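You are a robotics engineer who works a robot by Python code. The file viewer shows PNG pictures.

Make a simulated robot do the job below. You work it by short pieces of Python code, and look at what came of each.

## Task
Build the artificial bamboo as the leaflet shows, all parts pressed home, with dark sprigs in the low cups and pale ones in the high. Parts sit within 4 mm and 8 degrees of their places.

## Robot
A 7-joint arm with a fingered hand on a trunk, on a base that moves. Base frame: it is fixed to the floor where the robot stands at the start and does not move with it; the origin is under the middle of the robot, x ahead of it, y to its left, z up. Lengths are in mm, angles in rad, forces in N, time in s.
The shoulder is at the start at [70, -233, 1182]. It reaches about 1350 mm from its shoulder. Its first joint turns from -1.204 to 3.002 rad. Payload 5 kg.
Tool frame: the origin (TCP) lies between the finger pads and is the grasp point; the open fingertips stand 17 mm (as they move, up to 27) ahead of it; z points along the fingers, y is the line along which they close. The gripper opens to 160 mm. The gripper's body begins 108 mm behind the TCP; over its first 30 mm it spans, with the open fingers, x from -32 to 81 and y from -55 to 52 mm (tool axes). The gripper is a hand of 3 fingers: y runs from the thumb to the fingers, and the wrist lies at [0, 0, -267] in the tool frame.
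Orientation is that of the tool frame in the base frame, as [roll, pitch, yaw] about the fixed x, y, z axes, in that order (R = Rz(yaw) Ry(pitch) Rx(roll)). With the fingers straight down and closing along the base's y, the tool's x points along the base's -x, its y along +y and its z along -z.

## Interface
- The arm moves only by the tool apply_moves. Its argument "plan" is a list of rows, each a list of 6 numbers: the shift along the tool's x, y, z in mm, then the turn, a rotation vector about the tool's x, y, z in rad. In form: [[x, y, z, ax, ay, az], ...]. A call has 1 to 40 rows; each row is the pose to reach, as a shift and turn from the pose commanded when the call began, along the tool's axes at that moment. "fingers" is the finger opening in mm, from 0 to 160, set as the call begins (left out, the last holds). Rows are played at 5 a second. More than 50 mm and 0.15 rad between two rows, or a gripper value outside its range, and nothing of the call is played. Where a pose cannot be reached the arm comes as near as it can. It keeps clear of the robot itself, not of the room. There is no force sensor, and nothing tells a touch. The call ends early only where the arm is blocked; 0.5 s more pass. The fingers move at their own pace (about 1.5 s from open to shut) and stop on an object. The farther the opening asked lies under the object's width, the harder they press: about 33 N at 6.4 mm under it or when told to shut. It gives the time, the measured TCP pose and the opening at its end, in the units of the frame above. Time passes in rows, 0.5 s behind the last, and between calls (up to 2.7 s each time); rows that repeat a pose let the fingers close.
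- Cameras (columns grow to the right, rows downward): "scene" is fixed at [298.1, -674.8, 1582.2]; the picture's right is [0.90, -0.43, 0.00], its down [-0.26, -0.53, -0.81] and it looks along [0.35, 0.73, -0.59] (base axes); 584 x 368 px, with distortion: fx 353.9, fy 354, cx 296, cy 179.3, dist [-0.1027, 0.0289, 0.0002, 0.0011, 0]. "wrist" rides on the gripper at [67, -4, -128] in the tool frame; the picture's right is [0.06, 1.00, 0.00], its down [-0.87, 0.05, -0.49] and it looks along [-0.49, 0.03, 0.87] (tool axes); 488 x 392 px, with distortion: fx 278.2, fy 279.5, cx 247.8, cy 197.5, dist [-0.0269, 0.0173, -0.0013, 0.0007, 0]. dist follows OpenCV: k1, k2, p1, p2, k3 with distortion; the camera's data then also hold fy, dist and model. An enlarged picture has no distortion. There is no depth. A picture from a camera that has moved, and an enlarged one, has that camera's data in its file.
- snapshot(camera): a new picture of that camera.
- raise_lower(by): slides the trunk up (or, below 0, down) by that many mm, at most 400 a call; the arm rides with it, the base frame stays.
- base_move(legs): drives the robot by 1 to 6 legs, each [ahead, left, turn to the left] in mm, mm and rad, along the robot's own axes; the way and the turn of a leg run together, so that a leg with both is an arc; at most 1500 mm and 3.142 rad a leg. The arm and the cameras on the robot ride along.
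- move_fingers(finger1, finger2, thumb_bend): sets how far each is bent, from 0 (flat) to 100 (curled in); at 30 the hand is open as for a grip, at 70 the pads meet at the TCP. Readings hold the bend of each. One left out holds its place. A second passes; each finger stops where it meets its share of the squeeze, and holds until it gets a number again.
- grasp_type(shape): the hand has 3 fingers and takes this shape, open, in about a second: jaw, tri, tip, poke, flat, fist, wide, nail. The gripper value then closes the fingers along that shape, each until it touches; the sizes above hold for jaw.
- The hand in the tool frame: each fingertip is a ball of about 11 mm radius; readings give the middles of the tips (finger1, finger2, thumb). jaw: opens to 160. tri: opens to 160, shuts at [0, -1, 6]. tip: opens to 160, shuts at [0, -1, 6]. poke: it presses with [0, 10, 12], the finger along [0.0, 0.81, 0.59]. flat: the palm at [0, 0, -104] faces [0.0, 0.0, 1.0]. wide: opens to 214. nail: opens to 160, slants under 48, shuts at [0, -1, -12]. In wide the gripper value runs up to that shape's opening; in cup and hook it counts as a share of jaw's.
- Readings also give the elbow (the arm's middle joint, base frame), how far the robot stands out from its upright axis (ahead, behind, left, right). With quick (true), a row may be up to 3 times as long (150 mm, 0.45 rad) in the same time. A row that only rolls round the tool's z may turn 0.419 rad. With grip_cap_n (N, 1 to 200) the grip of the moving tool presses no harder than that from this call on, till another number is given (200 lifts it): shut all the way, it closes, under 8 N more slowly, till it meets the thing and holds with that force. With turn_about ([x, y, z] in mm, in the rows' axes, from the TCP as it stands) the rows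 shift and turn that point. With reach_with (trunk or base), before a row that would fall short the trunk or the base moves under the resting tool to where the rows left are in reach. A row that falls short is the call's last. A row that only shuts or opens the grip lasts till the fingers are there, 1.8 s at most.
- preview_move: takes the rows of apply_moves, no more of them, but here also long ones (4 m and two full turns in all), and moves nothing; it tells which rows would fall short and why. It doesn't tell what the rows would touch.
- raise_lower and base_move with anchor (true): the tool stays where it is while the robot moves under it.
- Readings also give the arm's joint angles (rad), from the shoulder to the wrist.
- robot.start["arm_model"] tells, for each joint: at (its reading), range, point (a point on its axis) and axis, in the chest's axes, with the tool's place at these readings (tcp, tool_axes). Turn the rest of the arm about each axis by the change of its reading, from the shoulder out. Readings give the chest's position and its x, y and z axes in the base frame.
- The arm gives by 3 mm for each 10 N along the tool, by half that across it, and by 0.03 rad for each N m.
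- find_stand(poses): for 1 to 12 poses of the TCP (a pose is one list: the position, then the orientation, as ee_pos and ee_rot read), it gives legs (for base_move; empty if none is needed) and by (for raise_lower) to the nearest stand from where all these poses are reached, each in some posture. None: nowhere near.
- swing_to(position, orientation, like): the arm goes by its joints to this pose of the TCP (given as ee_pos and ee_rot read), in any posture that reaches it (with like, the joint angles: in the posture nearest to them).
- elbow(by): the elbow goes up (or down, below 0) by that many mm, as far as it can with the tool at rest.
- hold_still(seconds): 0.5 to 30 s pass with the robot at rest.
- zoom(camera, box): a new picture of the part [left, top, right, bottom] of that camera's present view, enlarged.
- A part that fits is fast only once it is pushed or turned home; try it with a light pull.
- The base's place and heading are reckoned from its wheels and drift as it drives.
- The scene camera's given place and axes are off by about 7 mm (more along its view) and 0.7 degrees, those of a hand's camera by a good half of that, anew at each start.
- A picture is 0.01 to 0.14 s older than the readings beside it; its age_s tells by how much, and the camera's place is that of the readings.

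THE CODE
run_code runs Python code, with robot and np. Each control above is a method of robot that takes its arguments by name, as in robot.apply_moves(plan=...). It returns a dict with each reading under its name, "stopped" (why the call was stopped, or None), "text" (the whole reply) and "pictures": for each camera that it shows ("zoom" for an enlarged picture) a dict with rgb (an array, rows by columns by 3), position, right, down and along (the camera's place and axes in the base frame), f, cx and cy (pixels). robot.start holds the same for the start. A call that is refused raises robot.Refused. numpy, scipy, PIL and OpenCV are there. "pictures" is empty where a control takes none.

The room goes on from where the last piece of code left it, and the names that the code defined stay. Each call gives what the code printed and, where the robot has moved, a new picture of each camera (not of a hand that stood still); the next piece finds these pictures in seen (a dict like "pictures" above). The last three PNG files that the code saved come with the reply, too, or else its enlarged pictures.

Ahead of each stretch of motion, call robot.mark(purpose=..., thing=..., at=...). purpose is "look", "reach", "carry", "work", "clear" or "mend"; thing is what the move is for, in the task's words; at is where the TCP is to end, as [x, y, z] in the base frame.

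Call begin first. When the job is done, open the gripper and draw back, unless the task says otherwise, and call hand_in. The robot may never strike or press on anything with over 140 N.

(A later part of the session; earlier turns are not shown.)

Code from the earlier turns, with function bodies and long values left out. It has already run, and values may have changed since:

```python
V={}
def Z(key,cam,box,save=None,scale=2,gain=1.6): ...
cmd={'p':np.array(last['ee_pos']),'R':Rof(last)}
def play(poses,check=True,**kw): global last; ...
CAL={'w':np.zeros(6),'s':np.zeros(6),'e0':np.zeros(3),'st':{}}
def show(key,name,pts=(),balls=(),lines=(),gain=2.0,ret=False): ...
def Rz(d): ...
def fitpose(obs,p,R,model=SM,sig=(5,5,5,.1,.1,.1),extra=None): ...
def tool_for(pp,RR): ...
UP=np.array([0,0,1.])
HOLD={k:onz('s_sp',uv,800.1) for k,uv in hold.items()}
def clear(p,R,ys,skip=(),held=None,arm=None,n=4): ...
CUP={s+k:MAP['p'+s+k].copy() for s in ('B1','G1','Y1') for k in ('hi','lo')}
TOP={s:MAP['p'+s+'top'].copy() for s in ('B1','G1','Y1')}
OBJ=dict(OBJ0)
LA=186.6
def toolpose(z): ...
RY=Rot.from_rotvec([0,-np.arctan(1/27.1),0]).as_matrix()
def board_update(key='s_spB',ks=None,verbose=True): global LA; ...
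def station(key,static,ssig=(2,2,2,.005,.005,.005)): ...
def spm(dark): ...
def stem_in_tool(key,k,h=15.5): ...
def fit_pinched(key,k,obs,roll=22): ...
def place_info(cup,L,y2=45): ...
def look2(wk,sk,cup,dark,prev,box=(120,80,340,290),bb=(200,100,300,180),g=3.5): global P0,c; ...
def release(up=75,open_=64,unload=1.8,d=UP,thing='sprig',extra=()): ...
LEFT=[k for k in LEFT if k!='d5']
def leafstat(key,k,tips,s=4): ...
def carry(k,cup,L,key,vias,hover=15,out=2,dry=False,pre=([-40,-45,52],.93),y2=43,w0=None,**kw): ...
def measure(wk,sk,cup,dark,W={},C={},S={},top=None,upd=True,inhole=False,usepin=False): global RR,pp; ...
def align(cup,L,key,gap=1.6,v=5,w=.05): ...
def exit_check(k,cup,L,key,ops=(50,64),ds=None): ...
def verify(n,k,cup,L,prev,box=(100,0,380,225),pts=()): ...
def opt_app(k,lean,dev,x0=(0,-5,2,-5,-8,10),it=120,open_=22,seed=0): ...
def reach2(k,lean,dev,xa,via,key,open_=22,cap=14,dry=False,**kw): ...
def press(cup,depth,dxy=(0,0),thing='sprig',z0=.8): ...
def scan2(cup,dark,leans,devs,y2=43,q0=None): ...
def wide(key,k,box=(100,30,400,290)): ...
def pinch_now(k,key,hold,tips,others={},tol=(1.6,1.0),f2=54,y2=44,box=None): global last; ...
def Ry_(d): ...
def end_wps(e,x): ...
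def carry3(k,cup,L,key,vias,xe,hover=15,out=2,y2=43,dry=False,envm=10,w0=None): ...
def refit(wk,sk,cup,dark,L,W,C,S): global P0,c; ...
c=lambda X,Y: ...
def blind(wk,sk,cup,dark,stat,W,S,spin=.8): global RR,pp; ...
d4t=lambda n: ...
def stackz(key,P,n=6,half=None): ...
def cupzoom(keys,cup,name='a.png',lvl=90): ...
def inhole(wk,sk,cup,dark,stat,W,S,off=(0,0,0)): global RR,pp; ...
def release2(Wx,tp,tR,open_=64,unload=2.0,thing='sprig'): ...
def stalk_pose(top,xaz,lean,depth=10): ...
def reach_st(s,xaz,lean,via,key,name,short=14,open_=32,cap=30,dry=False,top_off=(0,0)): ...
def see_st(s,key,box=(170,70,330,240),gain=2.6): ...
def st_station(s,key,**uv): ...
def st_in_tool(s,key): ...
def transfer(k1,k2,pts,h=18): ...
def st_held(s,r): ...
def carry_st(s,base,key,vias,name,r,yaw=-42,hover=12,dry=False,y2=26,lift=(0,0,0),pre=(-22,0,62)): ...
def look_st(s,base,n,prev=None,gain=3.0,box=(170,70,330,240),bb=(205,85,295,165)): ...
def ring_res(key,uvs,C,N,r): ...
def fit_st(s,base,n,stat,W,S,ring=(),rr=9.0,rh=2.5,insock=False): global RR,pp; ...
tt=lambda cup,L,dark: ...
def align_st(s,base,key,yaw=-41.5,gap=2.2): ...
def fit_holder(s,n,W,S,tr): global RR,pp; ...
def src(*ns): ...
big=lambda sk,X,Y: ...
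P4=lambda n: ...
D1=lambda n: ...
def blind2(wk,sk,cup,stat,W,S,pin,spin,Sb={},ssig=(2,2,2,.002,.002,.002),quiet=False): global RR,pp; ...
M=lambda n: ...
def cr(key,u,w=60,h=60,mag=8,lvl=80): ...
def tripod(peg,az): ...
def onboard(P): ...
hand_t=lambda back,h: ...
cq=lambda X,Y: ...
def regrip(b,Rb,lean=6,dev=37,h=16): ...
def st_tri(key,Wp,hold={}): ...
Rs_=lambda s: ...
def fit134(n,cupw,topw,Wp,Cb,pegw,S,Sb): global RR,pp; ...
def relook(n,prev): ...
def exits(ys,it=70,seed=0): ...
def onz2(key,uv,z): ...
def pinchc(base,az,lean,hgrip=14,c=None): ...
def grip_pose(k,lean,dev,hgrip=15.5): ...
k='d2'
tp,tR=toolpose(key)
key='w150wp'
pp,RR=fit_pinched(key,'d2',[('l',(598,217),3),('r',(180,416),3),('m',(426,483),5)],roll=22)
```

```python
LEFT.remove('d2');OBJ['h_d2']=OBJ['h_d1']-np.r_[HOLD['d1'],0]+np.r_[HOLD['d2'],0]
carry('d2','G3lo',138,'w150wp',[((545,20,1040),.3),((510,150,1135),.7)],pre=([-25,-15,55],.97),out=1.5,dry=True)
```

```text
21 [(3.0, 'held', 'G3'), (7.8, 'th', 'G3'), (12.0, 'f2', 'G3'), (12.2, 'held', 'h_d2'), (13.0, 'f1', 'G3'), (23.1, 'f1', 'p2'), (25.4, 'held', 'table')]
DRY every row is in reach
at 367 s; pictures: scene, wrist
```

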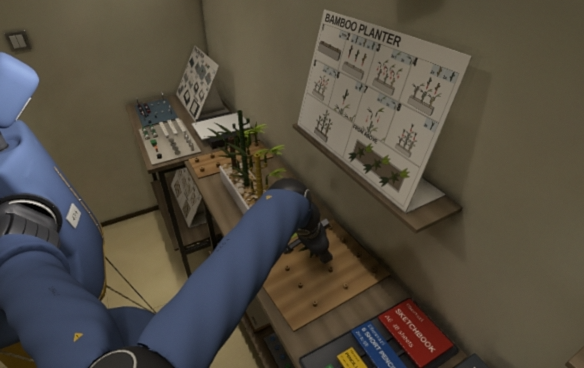

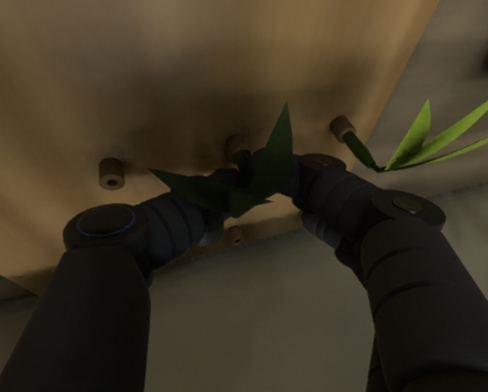

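```python
carry('d2','G3lo',138,'w150wp',[((545,20,1040),.3),((510,150,1135),.7)],pre=([-25,-15,55],.97),out=1.5)
look2('w151','s151','G3lo',True,'none') if 0 else None
CAL['st'].pop(None,None)
def look3(wk,sk,cup,dark,**kw):
    V['_z']=None
    return look2(wk,sk,cup,dark,kw.pop('prev','w150wp'),**kw)
look2('w151','s151','G3lo',True,'w150wp')
```

```text
21 [(3.0, 'held', 'G3'), (7.8, 'th', 'G3'), (12.0, 'f2', 'G3'), (12.2, 'held', 'h_d2'), (13.0, 'f1', 'G3'), (23.1, 'f1', 'p2'), (25.4, 'held', 'table')]
t 371.6 n 21 ee [545.1, 278.6, 1118.6] err [-0.3  1.7  1.4] [ 0.29 -0.09  0.13] gap 9.7 tips [[14.9, 9.9, 2.0], [-15.3, 42.1, 6.1], [-0.4, -10.6, 4.4]] q [ 2.72  0.18 -2.03  1.96 -1.25  0.56  2.78] stop None
pred peg-cup [-4.89 -0.6   6.92] [ 0.43 -0.39]
scene crop: cup [638. 816.] {'h': [545.0, 630.0], 't': [505.0, 239.0], 'b': [371.0, 71.0], 'peg': [557.0, 737.0]}
wrist {'h': [530.0, 288.0], 't': [586.0, 426.0], 'b': [594.0, 456.0], 'l': [699.0, 83.0], 'r': [181.0, 329.0], 'm': [486.0, 410.0], 'peg': [516.0, 254.0]} close: peg [364. 469.] cup [407. 404.]
at 372 s; pictures: scene, wrist, a.png, b.png, c.png
```

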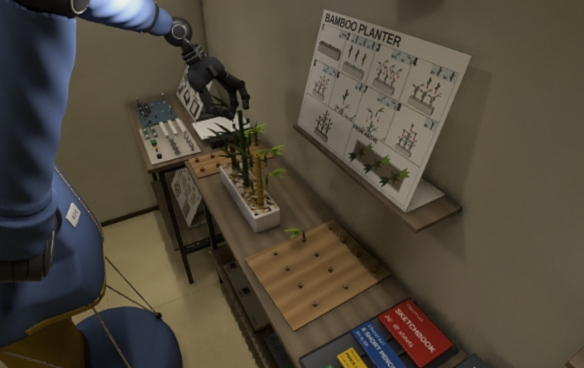

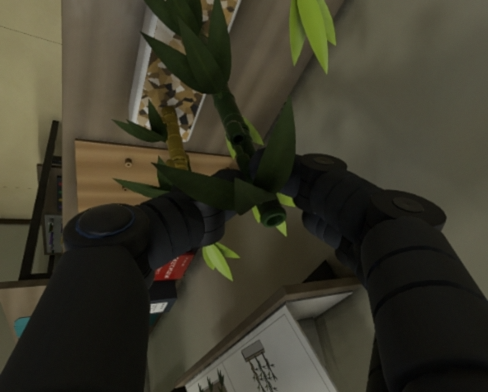

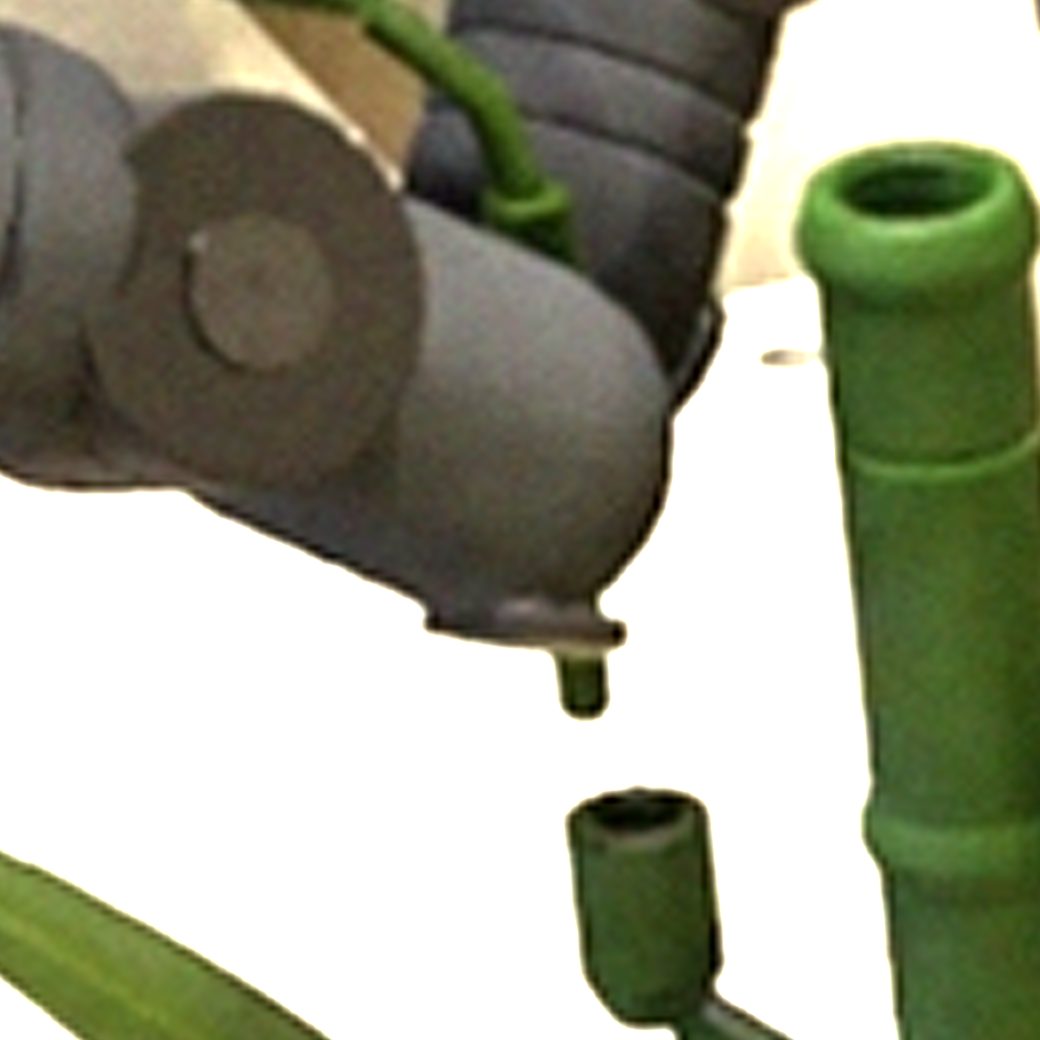

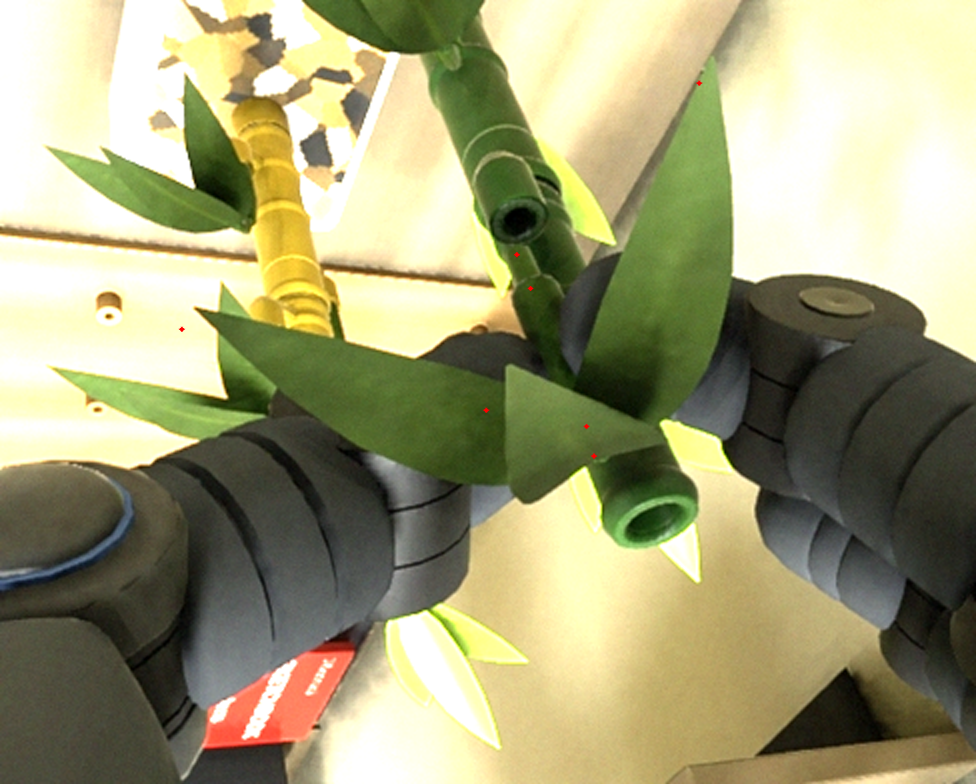

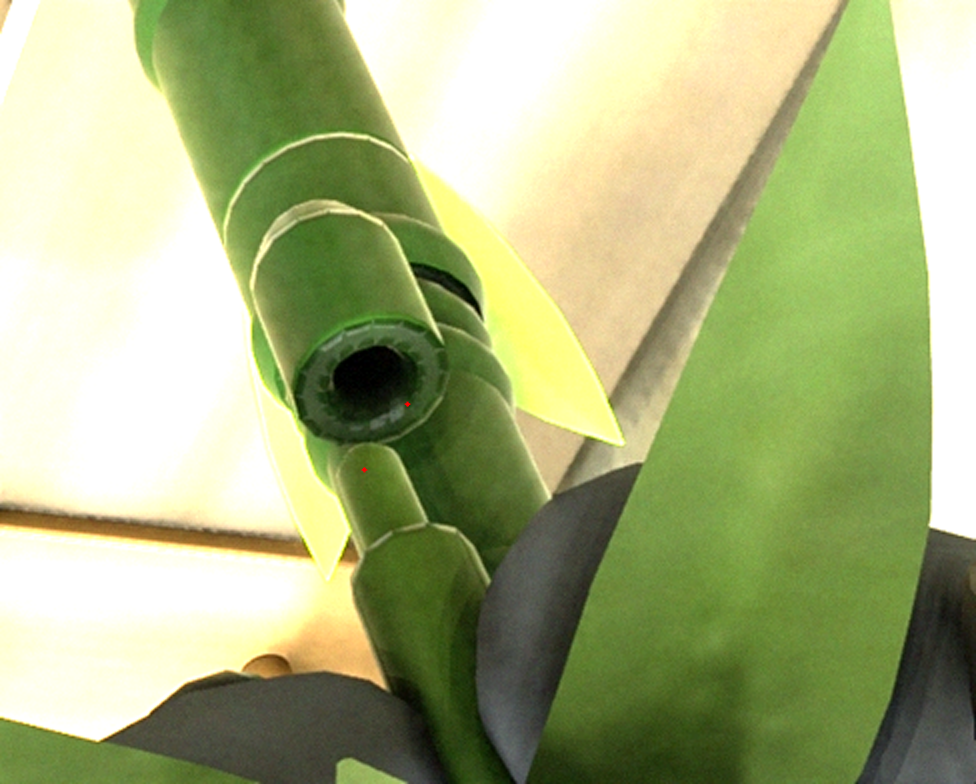

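```python
measure('w151','s151','G3lo',True,W={'l':(712,57),'r':(195,308),'m':(507,364),'top':(656,520)},C={'cup':(371,382),'peg':(369,471),'h':(419,571)},S={'cup':(639,816),'peg':(584,705),'t':(526,203),'top':(918,184)})
print(np.degrees(RR[:2,2]),np.degrees(np.arctan2(RR[1,0],RR[0,0])))
e=tool_for(CUP['G3lo']+UP*(7.6+1.9),Rz(138));print(clear(e[0],e[1],(9,42,-11),skip=('d2',),n=4))
align('G3lo',138,'w151',gap=1.9)
look2('w152','s152','G3lo',True,'w151')
```

```text
cup tri [-1.01  0.01 -0.74] [1.28 1.28]
top moved [-0.09  0.08  0.11]
cam [-0.04  1.23  0.74] [ 0.01 -0.01  0.01] [-0.0, -0.2, 0.2, 0.7]
fit [ 544.13  284.77 1097.33] tilt [0.19 0.87] yaw 137.4 sd [0.1  0.11 0.12] [0.25 0.24 0.34] res [-0.8  0.5  0.5 -0.9  0.1  0.3  0.2  0.8 -3.2 -3.2  1.  -1.1  0.9 -1.2]
peg-cup [-2.67 -0.4   8.88] base-cup [-2.64 -0.28 16.48] grip h 15.5
peg [ 543.99  284.7  1089.59] [0.1 0.1] cup [ 546.78  285.03 1080.87] [0.01 0.01] d [-2.78 -0.34  8.72]
[0.19 0.87] 137.3821875236812
[(7.2, 'th', 'G3'), (10.3, 'f2', 'G3'), (11.1, 'f1', 'G3'), (40.0, 'f1', 'd3')]
move [ 2.64 -0.04 -7.08] [ 0.87 -0.19  0.62]
t 372.5 n 3 ee [546.8, 277.6, 1109.4] err [-1.3  0.7 -0.7] [-0.12 -0.02 -0.05] gap 9.7 tips [[14.9, 9.9, 2.0], [-15.3, 42.1, 6.1], [-0.4, -10.6, 4.4]] q [ 2.71  0.19 -2.03  1.97 -1.24  0.54  2.79] stop None
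pred peg-cup [0.67 1.57 1.43] [0.   0.28]
scene crop: cup [638. 814.] {'h': [626.0, 675.0], 't': [582.0, 286.0], 'b': [448.0, 122.0], 'peg': [638.0, 782.0]}
wrist {'h': [532.0, 288.0], 't': [590.0, 422.0], 'b': [599.0, 449.0], 'l': [709.0, 59.0], 'r': [197.0, 305.0], 'm': [507.0, 365.0], 'peg': [518.0, 255.0]} close: peg [369. 473.] cup [341. 475.]
at 373 s; pictures: scene, wrist, a.png, b.png, c.png
```

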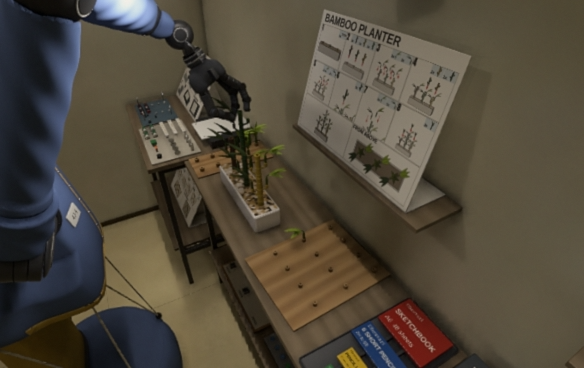

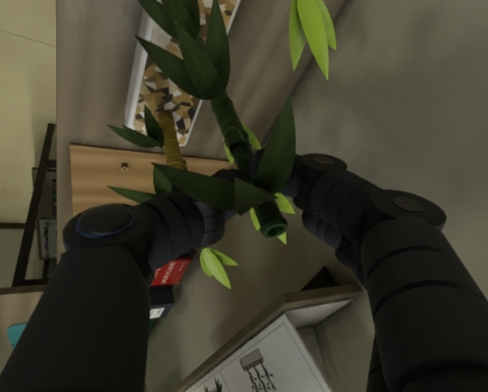

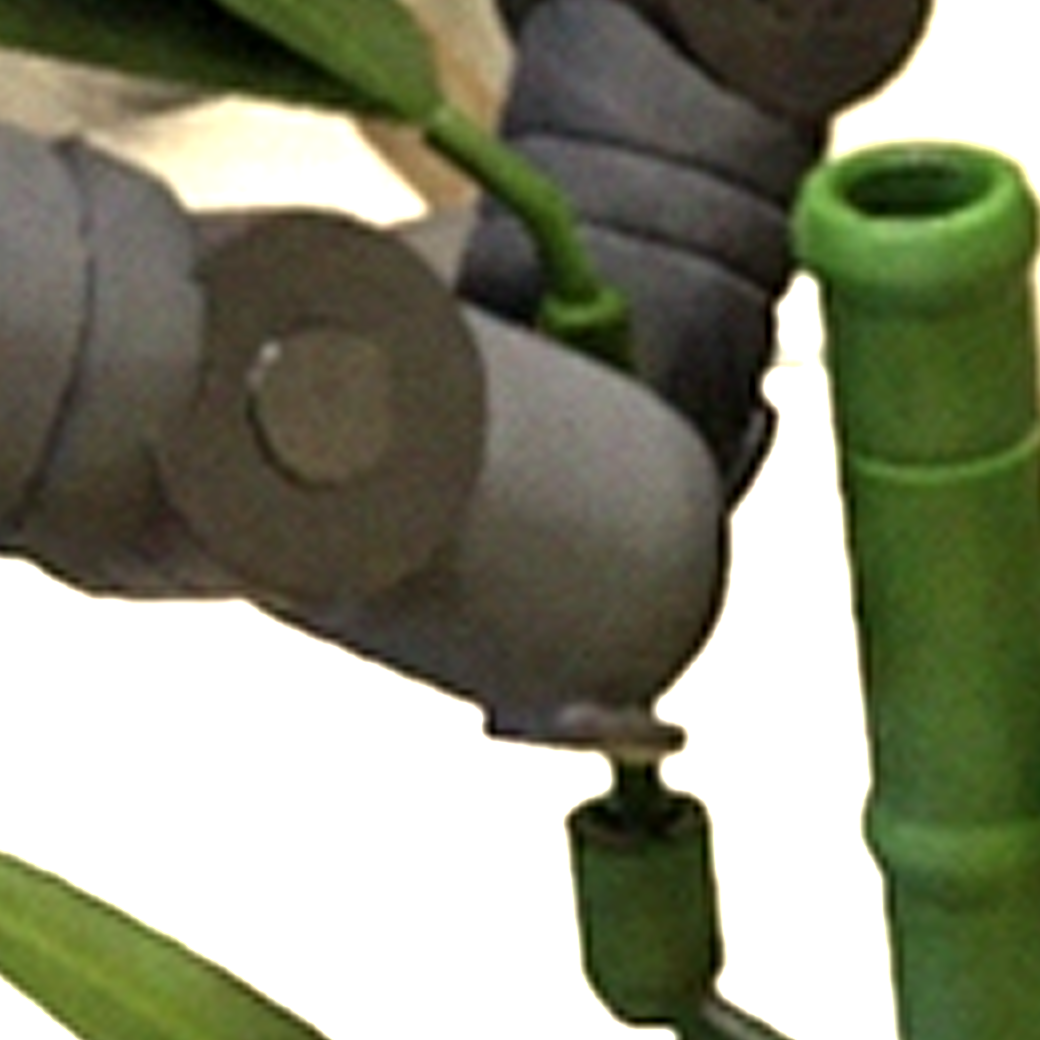

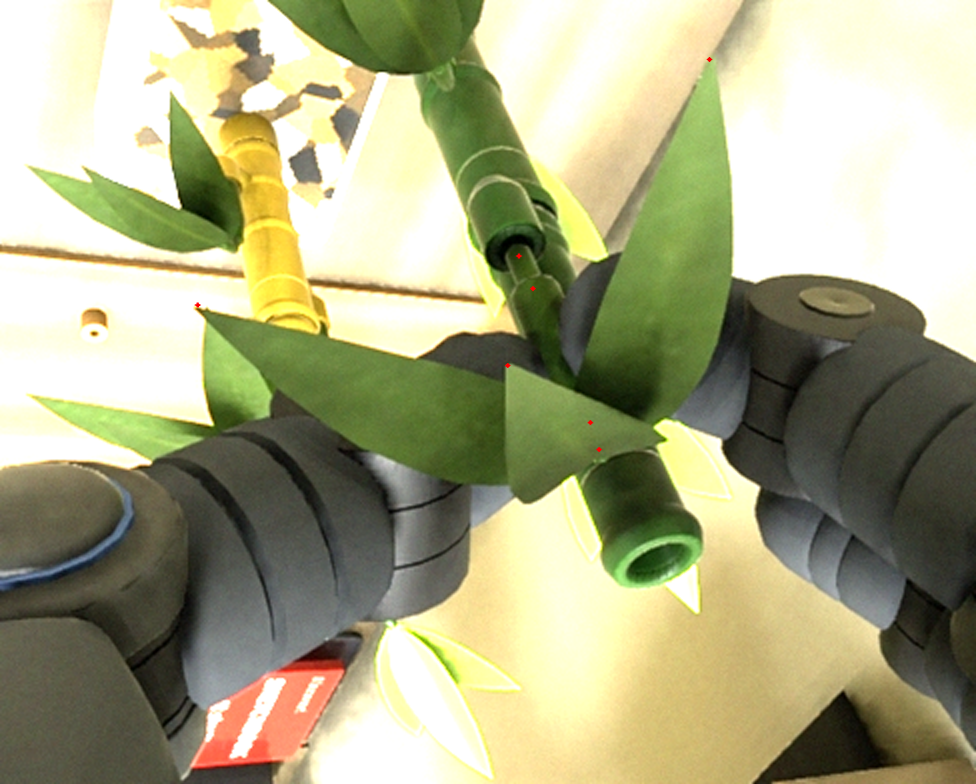

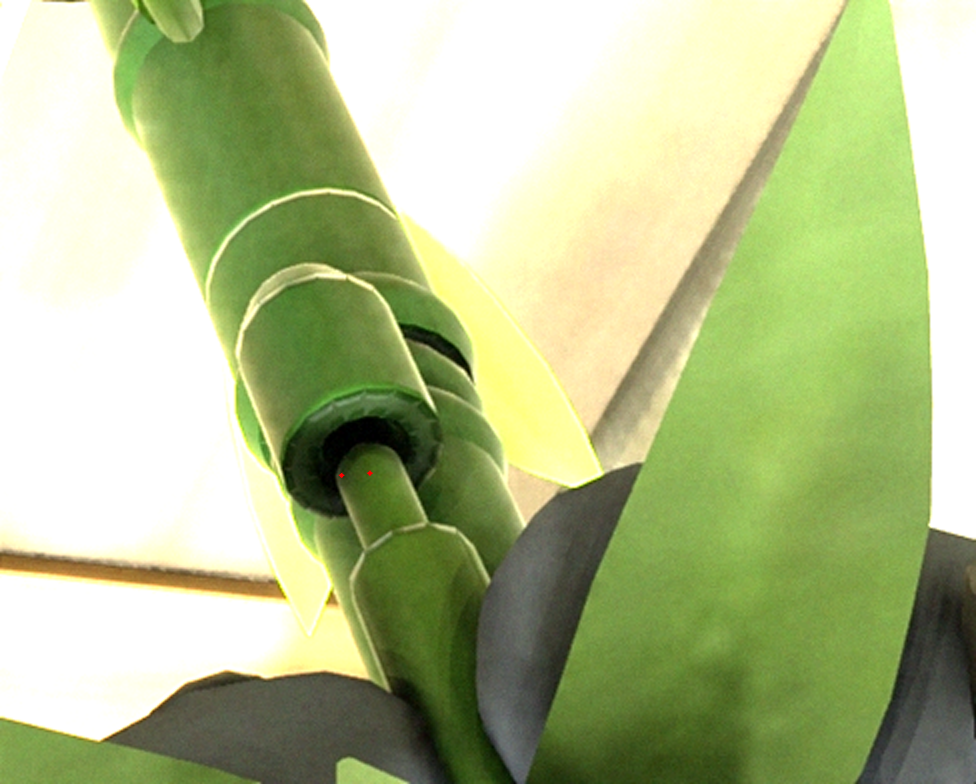

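```python
measure('w152','s152','G3lo',True,W={'l':(712,57),'r':(197,308),'m':(507,364),'top':(657,560)},C={'cup':(361,453),'peg':(369,471),'h':(419,571)},S={'cup':(639,816),'t':(585,309),'top':(916,184)},upd=False)
off=pp+RR@[0,0,-7.6]-CUP['G3lo'];print(off)
if np.linalg.norm(off[:2])<.9:
    press('G3lo',(pp-CUP['G3lo'])[2]+3.6,-off[:2]*.7,thing='dark sprig',z0=.8)
    look2('w153','s153','G3lo',True,'w152')
```

```text
cam [-0.62 -0.29  1.05] [-0.02  0.01 -0.  ] [-0.2, -0.0, 0.5, 0.4]
fit [ 547.26  284.7  1089.71] tilt [-0.07  0.25] yaw 137.9 sd [0.14 0.15 0.18] [0.26 0.24 0.34] res [-1.1  1.2  0.9 -1.1  0.  -0.   0.8  1.1 -3.  -3.2  0.9 -1.9]
peg-cup [ 0.49 -0.38  1.26] base-cup [ 0.49 -0.34  8.86] grip h 16.1
[ 0.49 -0.38  1.26]
t 374.0 n 6 ee [547.1, 278.0, 1100.9] err [-0.6  0.9  3.2] [-0.08 -0.13 -0.01] gap 9.7 tips [[14.9, 9.9, 2.0], [-15.3, 42.1, 6.1], [0.4, -8.5, 4.0]] q [ 2.7   0.19 -2.02  1.99 -1.24  0.52  2.81] stop None
pred peg-cup [ -0.5   -0.12 -10.11] [-0.06  0.14]
scene crop: cup [638. 814.] {'h': [635.0, 852.0], 't': [591.0, 468.0], 'b': [458.0, 305.0], 'peg': [647.0, 957.0]}
wrist {'h': [533.0, 288.0], 't': [590.0, 422.0], 'b': [598.0, 448.0], 'l': [708.0, 62.0], 'r': [200.0, 304.0], 'm': [507.0, 364.0], 'peg': [519.0, 256.0]} close: peg [371. 473.] cup [428. 588.]
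at 374 s; pictures: scene, wrist, a.png, b.png, c.png
```

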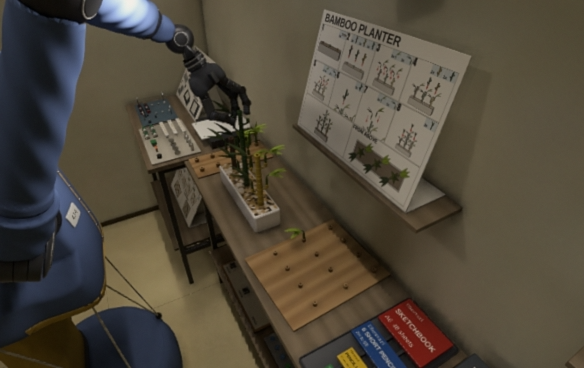

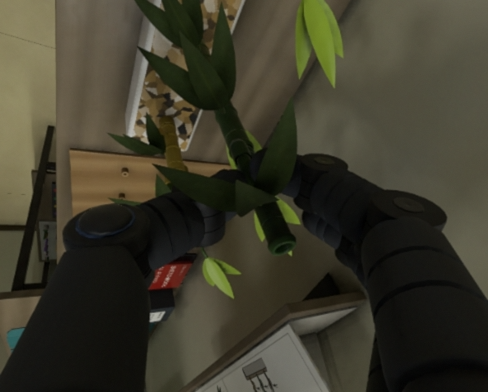

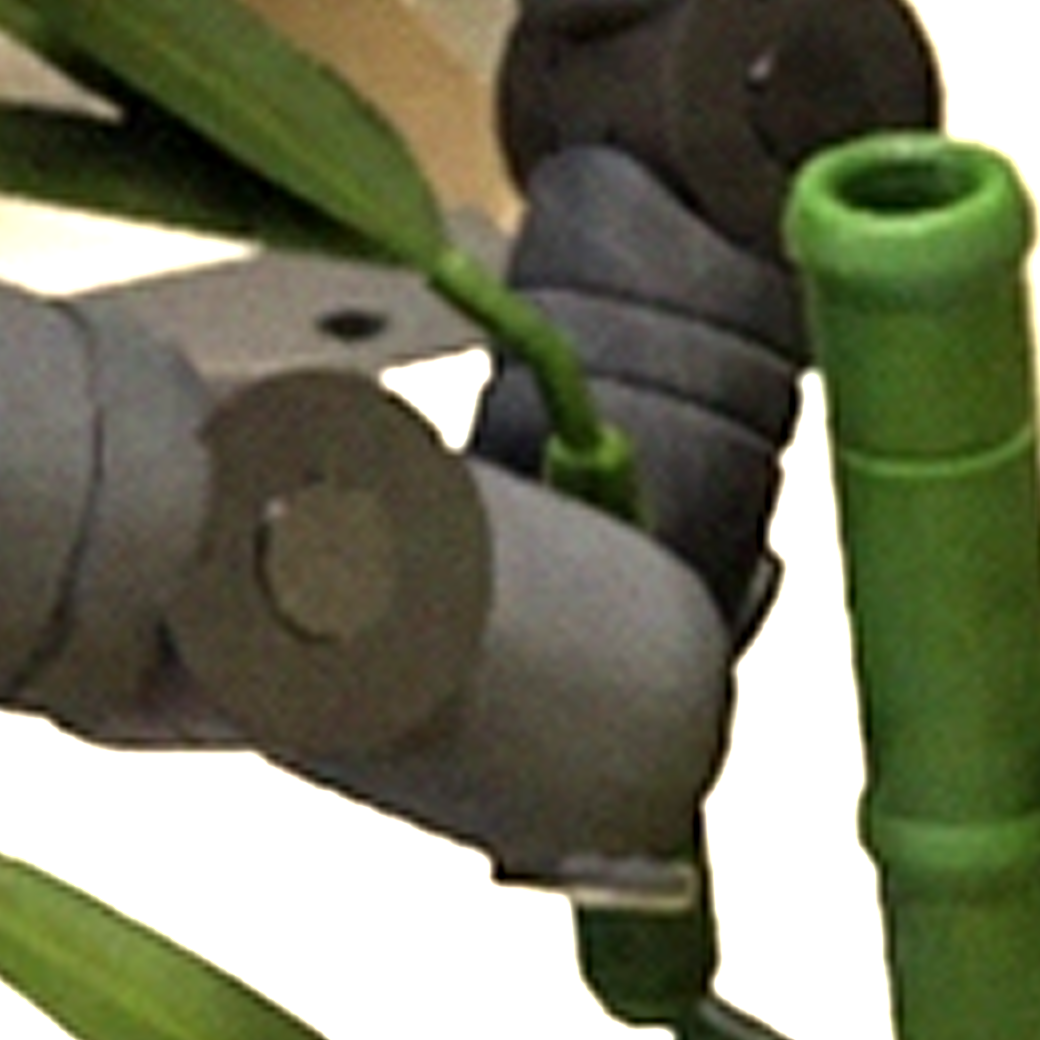

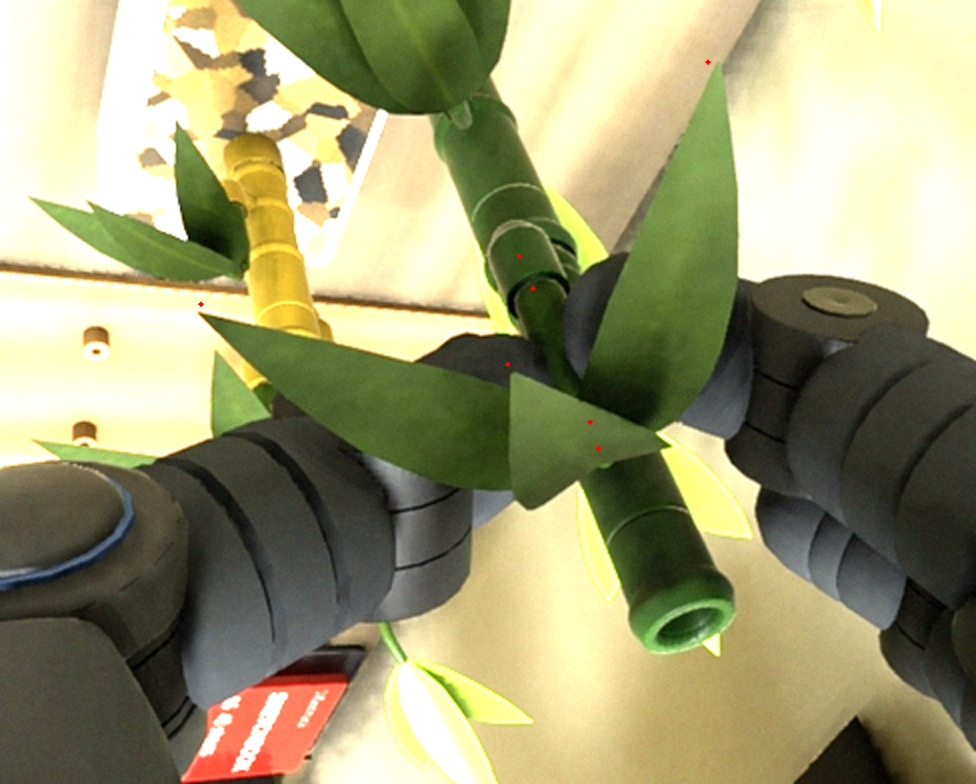

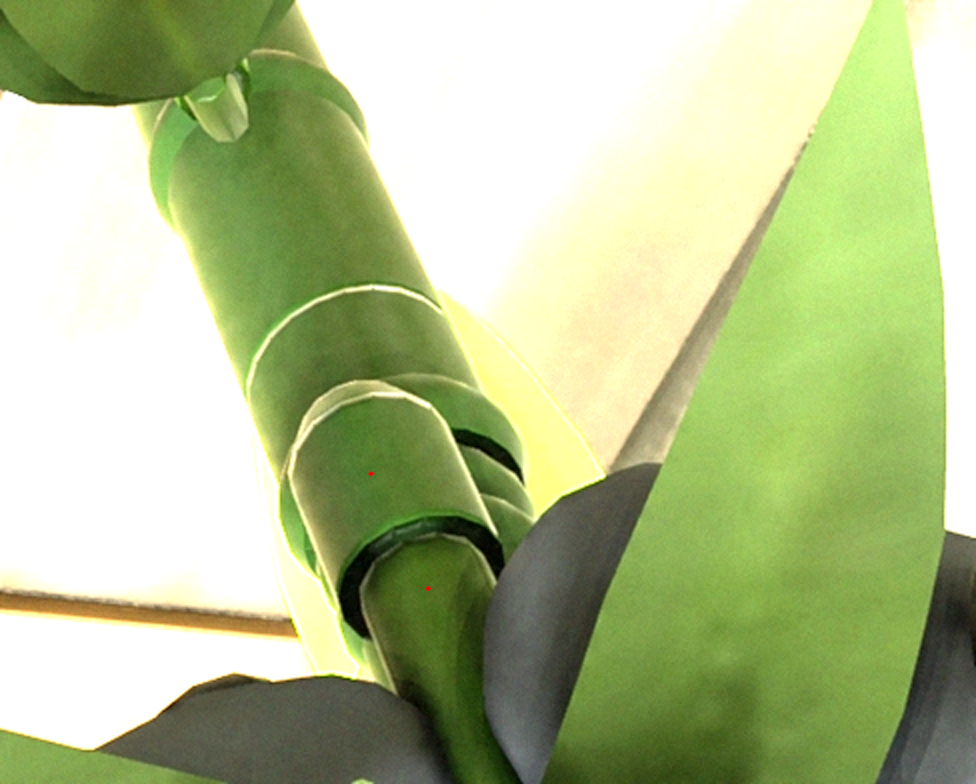

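```python
measure('w153','s153','G3lo',True,W={'l':(718,62),'r':(199,313),'m':(511,373),'top':(688,622)},C={'cup':(422,581),'h':(429,583)},S={'t':(587,446),'top':(908,179)},upd=False,inhole=True)
print(np.degrees(RR[:2,2]),np.degrees(np.arctan2(RR[1,0],RR[0,0])))
exit_check('d2','G3lo',138,'w153')
```

```text
cam [-0.62 -0.09  1.85] [-0.02 -0.01 -0.  ] [-0.1, -0.1, 0.4, 0.7]
fit [ 546.91  284.98 1080.47] tilt [-0.72  0.22] yaw 137.7 sd [0.19 0.21 0.2 ] [0.29 0.28 0.34] res [-0.9  1.7  1.1 -1.1 -0.3 -0.5 -2.  -1.4  1.3 -2.6  0.4 -0.2]
peg-cup [ 0.23 -0.1  -7.99] base-cup [ 0.13 -0.07 -0.39] grip h 14.8
[-0.72  0.22] 137.66053069408372
50 [0. 0. 1.] [(4.1, 'f2', 'G3'), (17.9, 'th', 'd2'), (20.3, 'f1', 'G3')]
50 [-0.11  0.1   1.  ] [(3.6, 'f2', 'G3'), (15.1, 'th', 'd2'), (20.5, 'f1', 'G3')]
50 [ 0.11 -0.1   1.  ] [(4.2, 'f2', 'G3'), (18.9, 'f1', 'G3'), (20.4, 'th', 'd2')]
64 [0. 0. 1.] [(10.7, 'f2', 'G3'), (22.1, 'th', 'd2'), (25.0, 'f1', 'G3')]
64 [-0.11  0.1   1.  ] [(10.2, 'f2', 'G3'), (19.6, 'th', 'd2'), (25.1, 'f1', 'G3')]
64 [ 0.11 -0.1   1.  ] [(10.7, 'f2', 'G3'), (24.1, 'f1', 'G3'), (24.8, 'th', 'd2')]
at 374 s; pictures: none, as the robot has not moved
```

```python
p0=cmd['p'].copy();R0=cmd['R']
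play([(p0+UP*z,R0) for z in (2.2,3.8)])
look2('w154','s154','G3lo',True,'w153')
```

```text
t 374.7 n 2 ee [547.3, 278.7, 1101.3] err [-0.4  1.6 -0.2] [-0.12 -0.02  0.07] gap 9.9 tips [[15.2, 9.6, 2.7], [-15.3, 42.1, 6.1], [0.7, -10.0, 4.0]] q [ 2.7   0.19 -2.02  1.98 -1.24  0.52  2.8 ] stop None
pred peg-cup [ 1.04 -0.71 -6.64] [-0.77  0.28]
scene crop: cup [638. 813.] {'h': [653.0, 801.0], 't': [605.0, 417.0], 'b': [469.0, 255.0], 'peg': [667.0, 907.0]}
wrist {'h': [538.0, 296.0], 't': [594.0, 430.0], 'b': [602.0, 456.0], 'l': [714.0, 69.0], 'r': [203.0, 309.0], 'm': [510.0, 371.0], 'peg': [525.0, 263.0]} close: peg [386. 492.] cup [408. 555.]
at 375 s; pictures: scene, wrist, a.png, b.png, c.png
```

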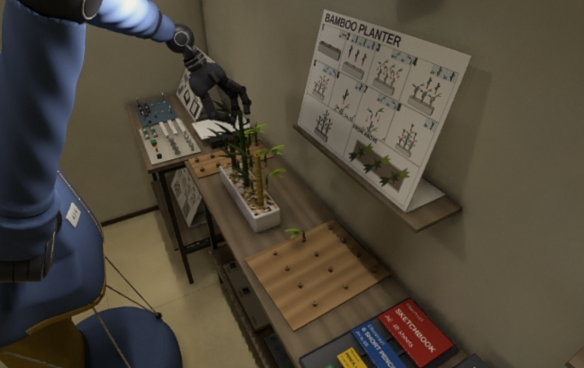

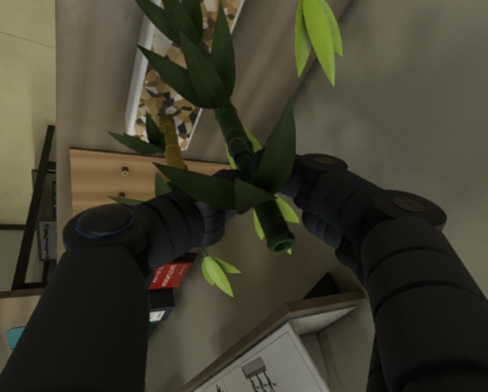

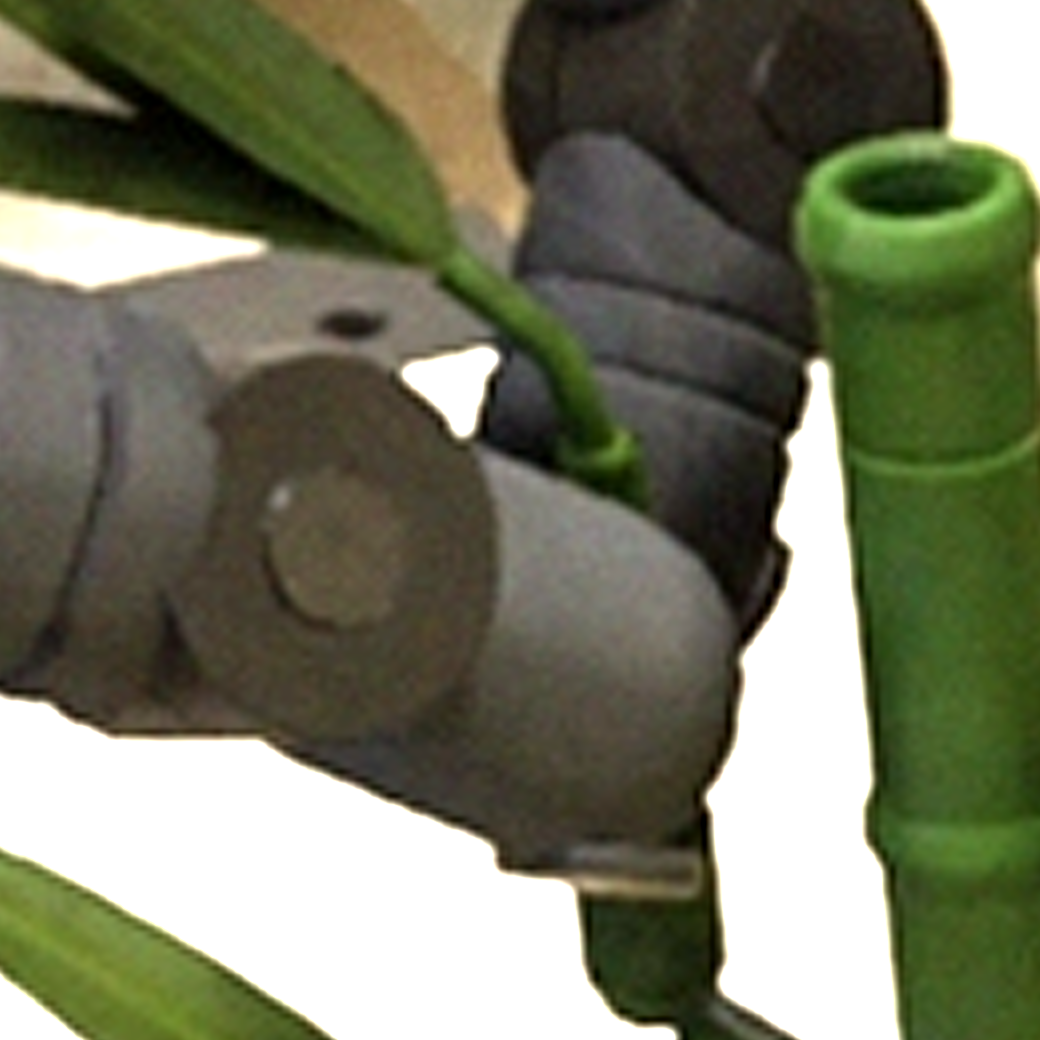

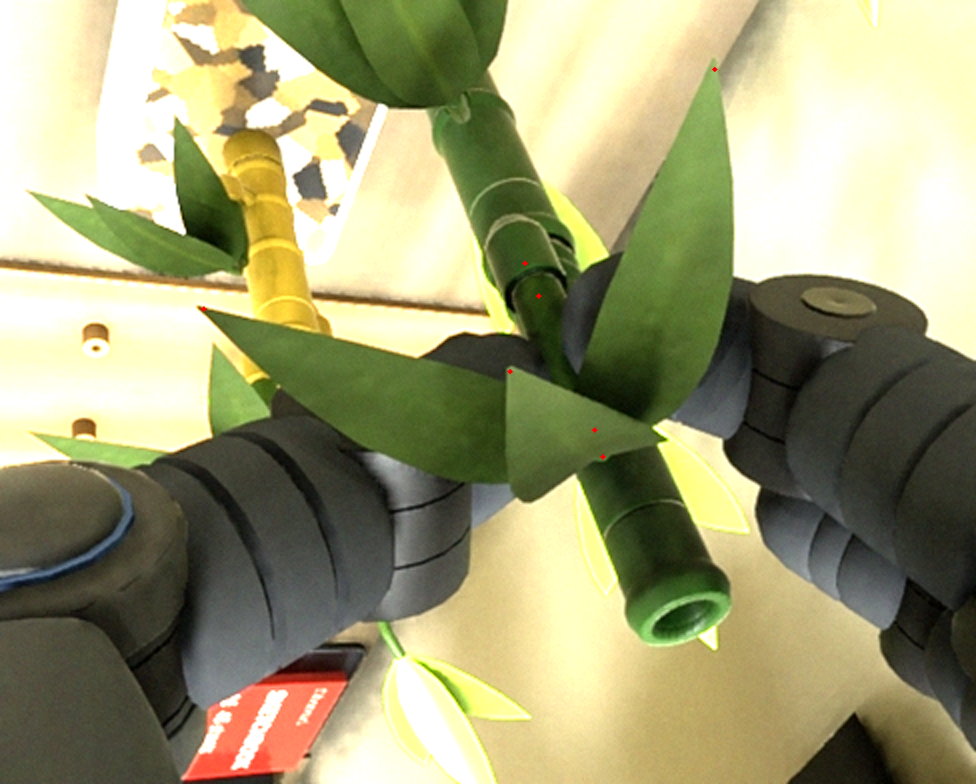

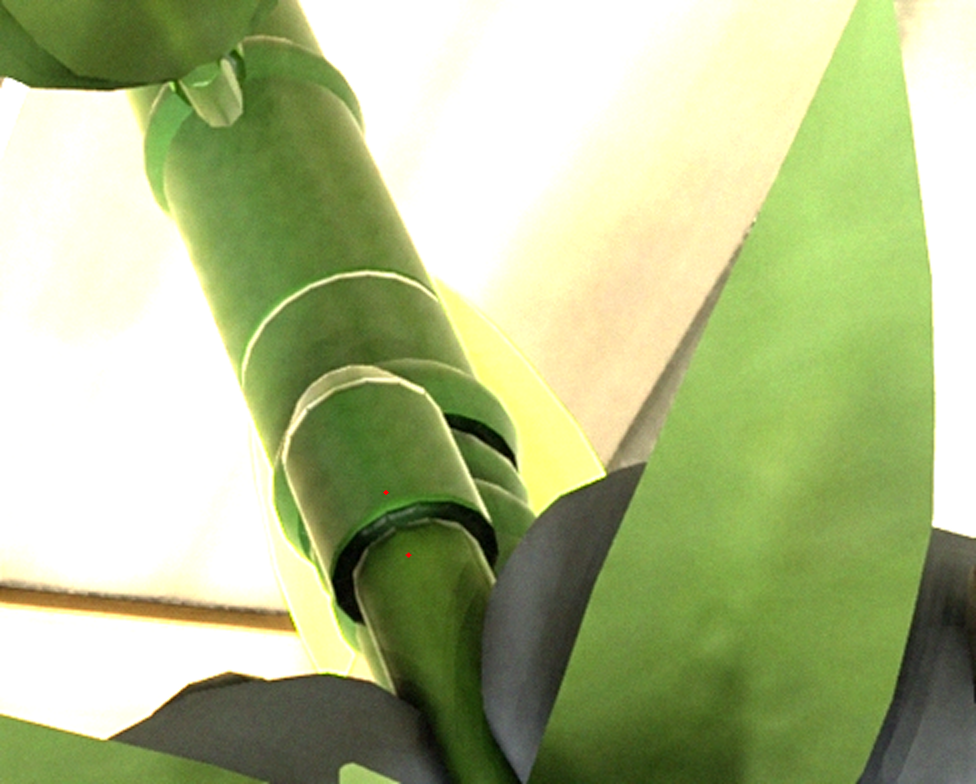

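```python
release(up=70,open_=64,unload=-.4,thing='dark sprig')
verify(155,'d2','G3lo',138,'s148',pts=[TOP['G3'],CUP['G3hi'],tt('G2hi',0,0),tt('G2lo',0,0)])
```

```text
t 375.3 n 1 ee [547.7, 278.7, 1102.3] err [-0.   1.6  1.2] [-0.23 -0.06 -0.05] gap 11.4 tips [[15.1, 9.5, 3.3], [-15.3, 42.1, 6.1], [-0.2, -11.8, 5.0]] q [ 2.7   0.19 -2.02  1.98 -1.24  0.52  2.8 ] stop None
t 378.5 n 6 ee [547.2, 277.9, 1172.7] err [-0.5  0.8  1.6] [-0.12 -0.02 -0.05] gap 63.2 tips [[14.3, 42.1, 5.9], [-15.4, 42.7, 6.1], [0.5, -43.1, 5.7]] q [ 2.77  0.18 -2.03  1.88 -1.29  0.62  2.68] stop None
None
None
None
None
at 378 s; pictures: scene, wrist, a.png, b.png
```

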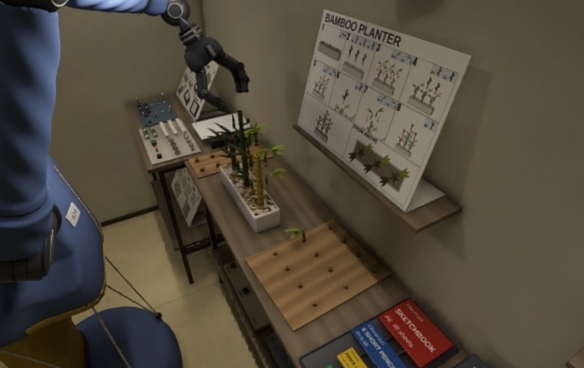

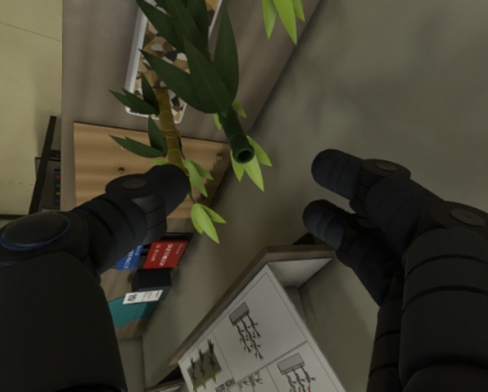

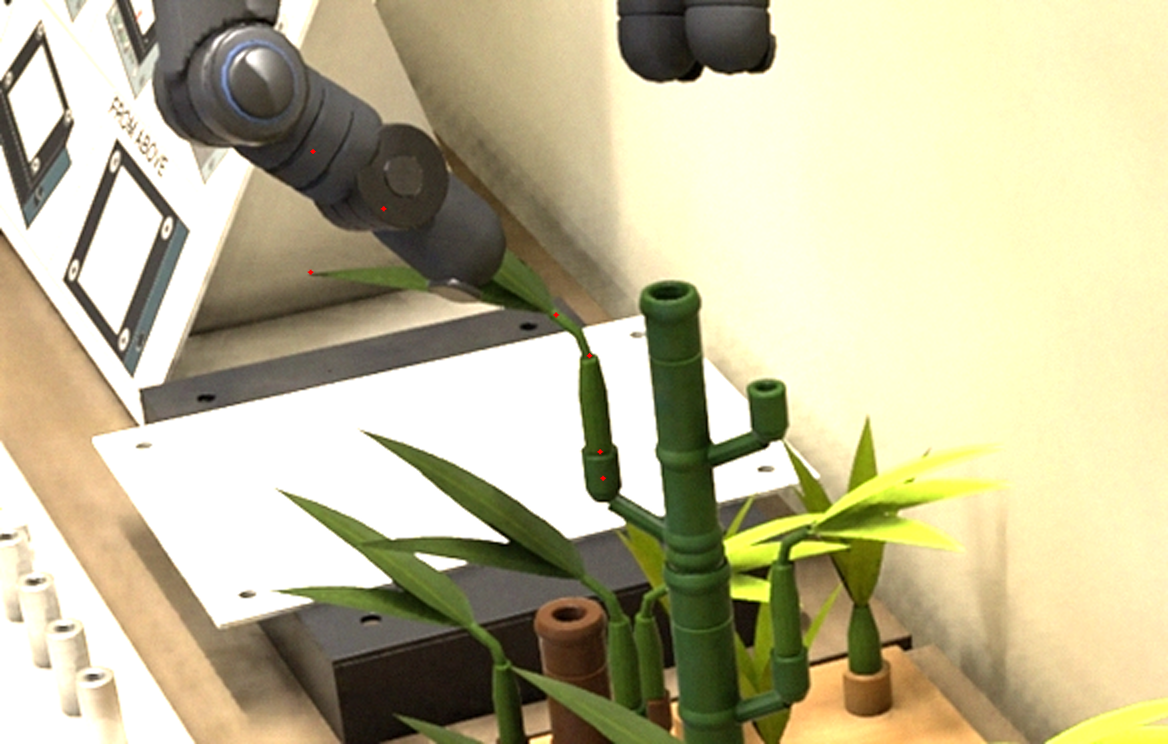

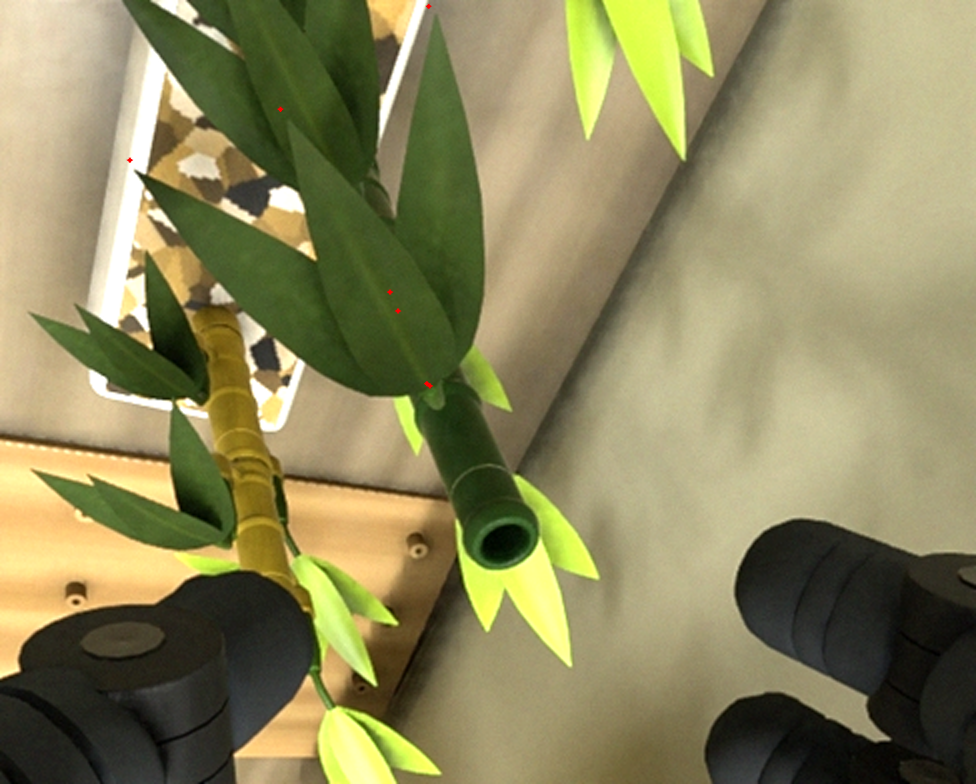

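```python
scan2('G3hi',False,(30,),(12,16,20,26,32))
board_update('s_spC',ks=['p2','d2','d1','p3','d3'] if 0 else LEFT+['p1']) if 0 else None
xa=opt_app('p2',30,22)
print(grip_pose('p2',30,22)[0],cmd['p'])
reach2('p2',30,22,xa,[((522,200,1185),.1),((520,60,1090),.55),((585,15,985),.9)],'w156',dry=True)
```

```text
30 12 (30, 347) [ 0.05 -0.83 -0.92] 2.6 [(3.7, 'th', 'G3'), (6.8, 'f1', 'G3')] [(36.3, 'palm', 'wall')] ['w:3leaf', 'w:3leaf', 's:7f1', 's:9f1']
30 16 (30, 343) [ 0.08 -0.82 -0.82] 0.0 [(4.6, 'th', 'G3'), (6.8, 'f1', 'G3')] [(38.8, 'palm', 'wall')] ['w:5f1', 'w:6leaf', 's:7f1', 's:9f1']
30 20 (30, 339) [ 0.12 -0.89 -0.78] 0.0 [(5.4, 'th', 'G3'), (6.8, 'f1', 'G3')] [(41.8, 'palm', 'wall')] ['w:5f1', 'w:6f1', 's:7f1', 's:9f1']
30 26 (30, 333) [ 0.19 -1.01 -0.73] 0.0 [(6.3, 'th', 'G3'), (6.8, 'f1', 'G3')] [(47.6, 'palm', 'wall')] ['w:5f1', 'w:6f1', 's:7f1', 's:9f1']
30 32 (30, 327) [ 0.25 -1.13 -0.67] 0.0 [(6.3, 'th', 'G3'), (6.8, 'f1', 'G3')] [(41.9, 'palm', 'leaflet')] ['w:4leaf', 'w:4leaf', 's:7f1', 's:9f1']
[12.8  4.4  0.8 -0.6  0.9  0.5] [(10.1, 'f1', 'p2'), (11.0, 'th', 'p2'), (25.7, 'f2', 'p2'), (28.2, 'f1', 'p4')]
[656.07   4.96 822.18] [ 547.72  277.14 1171.06]
18 [(9.9, 'f1', 'p2'), (10.0, 'th', 'p2'), (20.8, 'f2', 'p2'), (23.2, 'th', 'table'), (27.1, 'f1', 'p4'), (28.9, 'f2', 'p4')]
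DRY every row is in reach
at 378 s; pictures: scene, wrist
```

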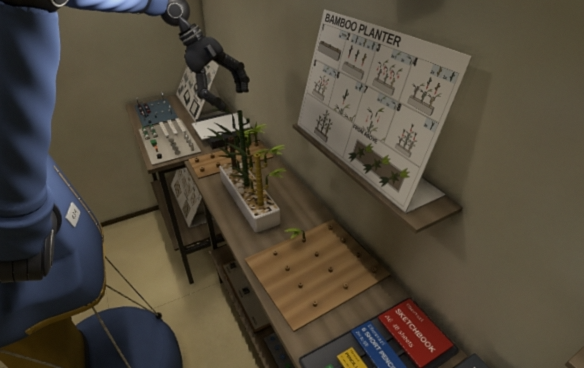

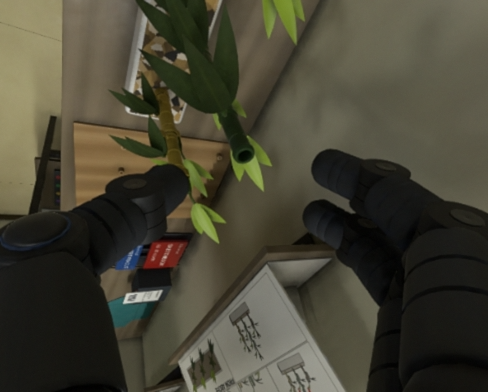

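```python
reach2('p2',30,22,xa,[((522,200,1185),.1),((520,60,1090),.55),((585,15,985),.9)],'w156')
wide('w156w','p2',box=(60,40,380,296))
```

```text
18 [(9.9, 'f1', 'p2'), (10.0, 'th', 'p2'), (20.8, 'f2', 'p2'), (23.2, 'th', 'table'), (27.1, 'f1', 'p4'), (28.9, 'f2', 'p4')]
t 382.5 n 18 ee [657.4, 7.1, 833.4] err [-0.6  2.5  0.7] [ 0.07 -0.37  0.13] gap 22.1 tips [[15.1, 21.2, 7.5], [-14.9, 22.4, 5.6], [-0.1, -23.6, 4.5]] q [ 2.24  1.01 -2.18  2.09 -0.87  0.1   1.09] stop None
w156 {'h': [379.0, 283.0], 't': [440.0, 421.0], 'b': [469.0, 436.0], 'l': [761.0, 51.0], 'r': [304.0, 129.0], 'm': [679.0, 189.0], 'peg': [364.0, 249.0]}
{'p3': [383.0, 647.0], 'd3': [50.0, 734.0]}
w156w {'h': [531.0, 303.0], 't': [576.0, 404.0], 'b': [597.0, 414.0], 'l': [811.0, 133.0], 'r': [476.0, 190.0], 'm': [751.0, 234.0], 'peg': [520.0, 278.0]}
{'p3': [534.0, 569.0], 'd2': [150.0, 377.0], 'd3': [290.0, 633.0], 'p6': [14.0, 706.0]}
at 382 s; pictures: scene, wrist, a.png
```

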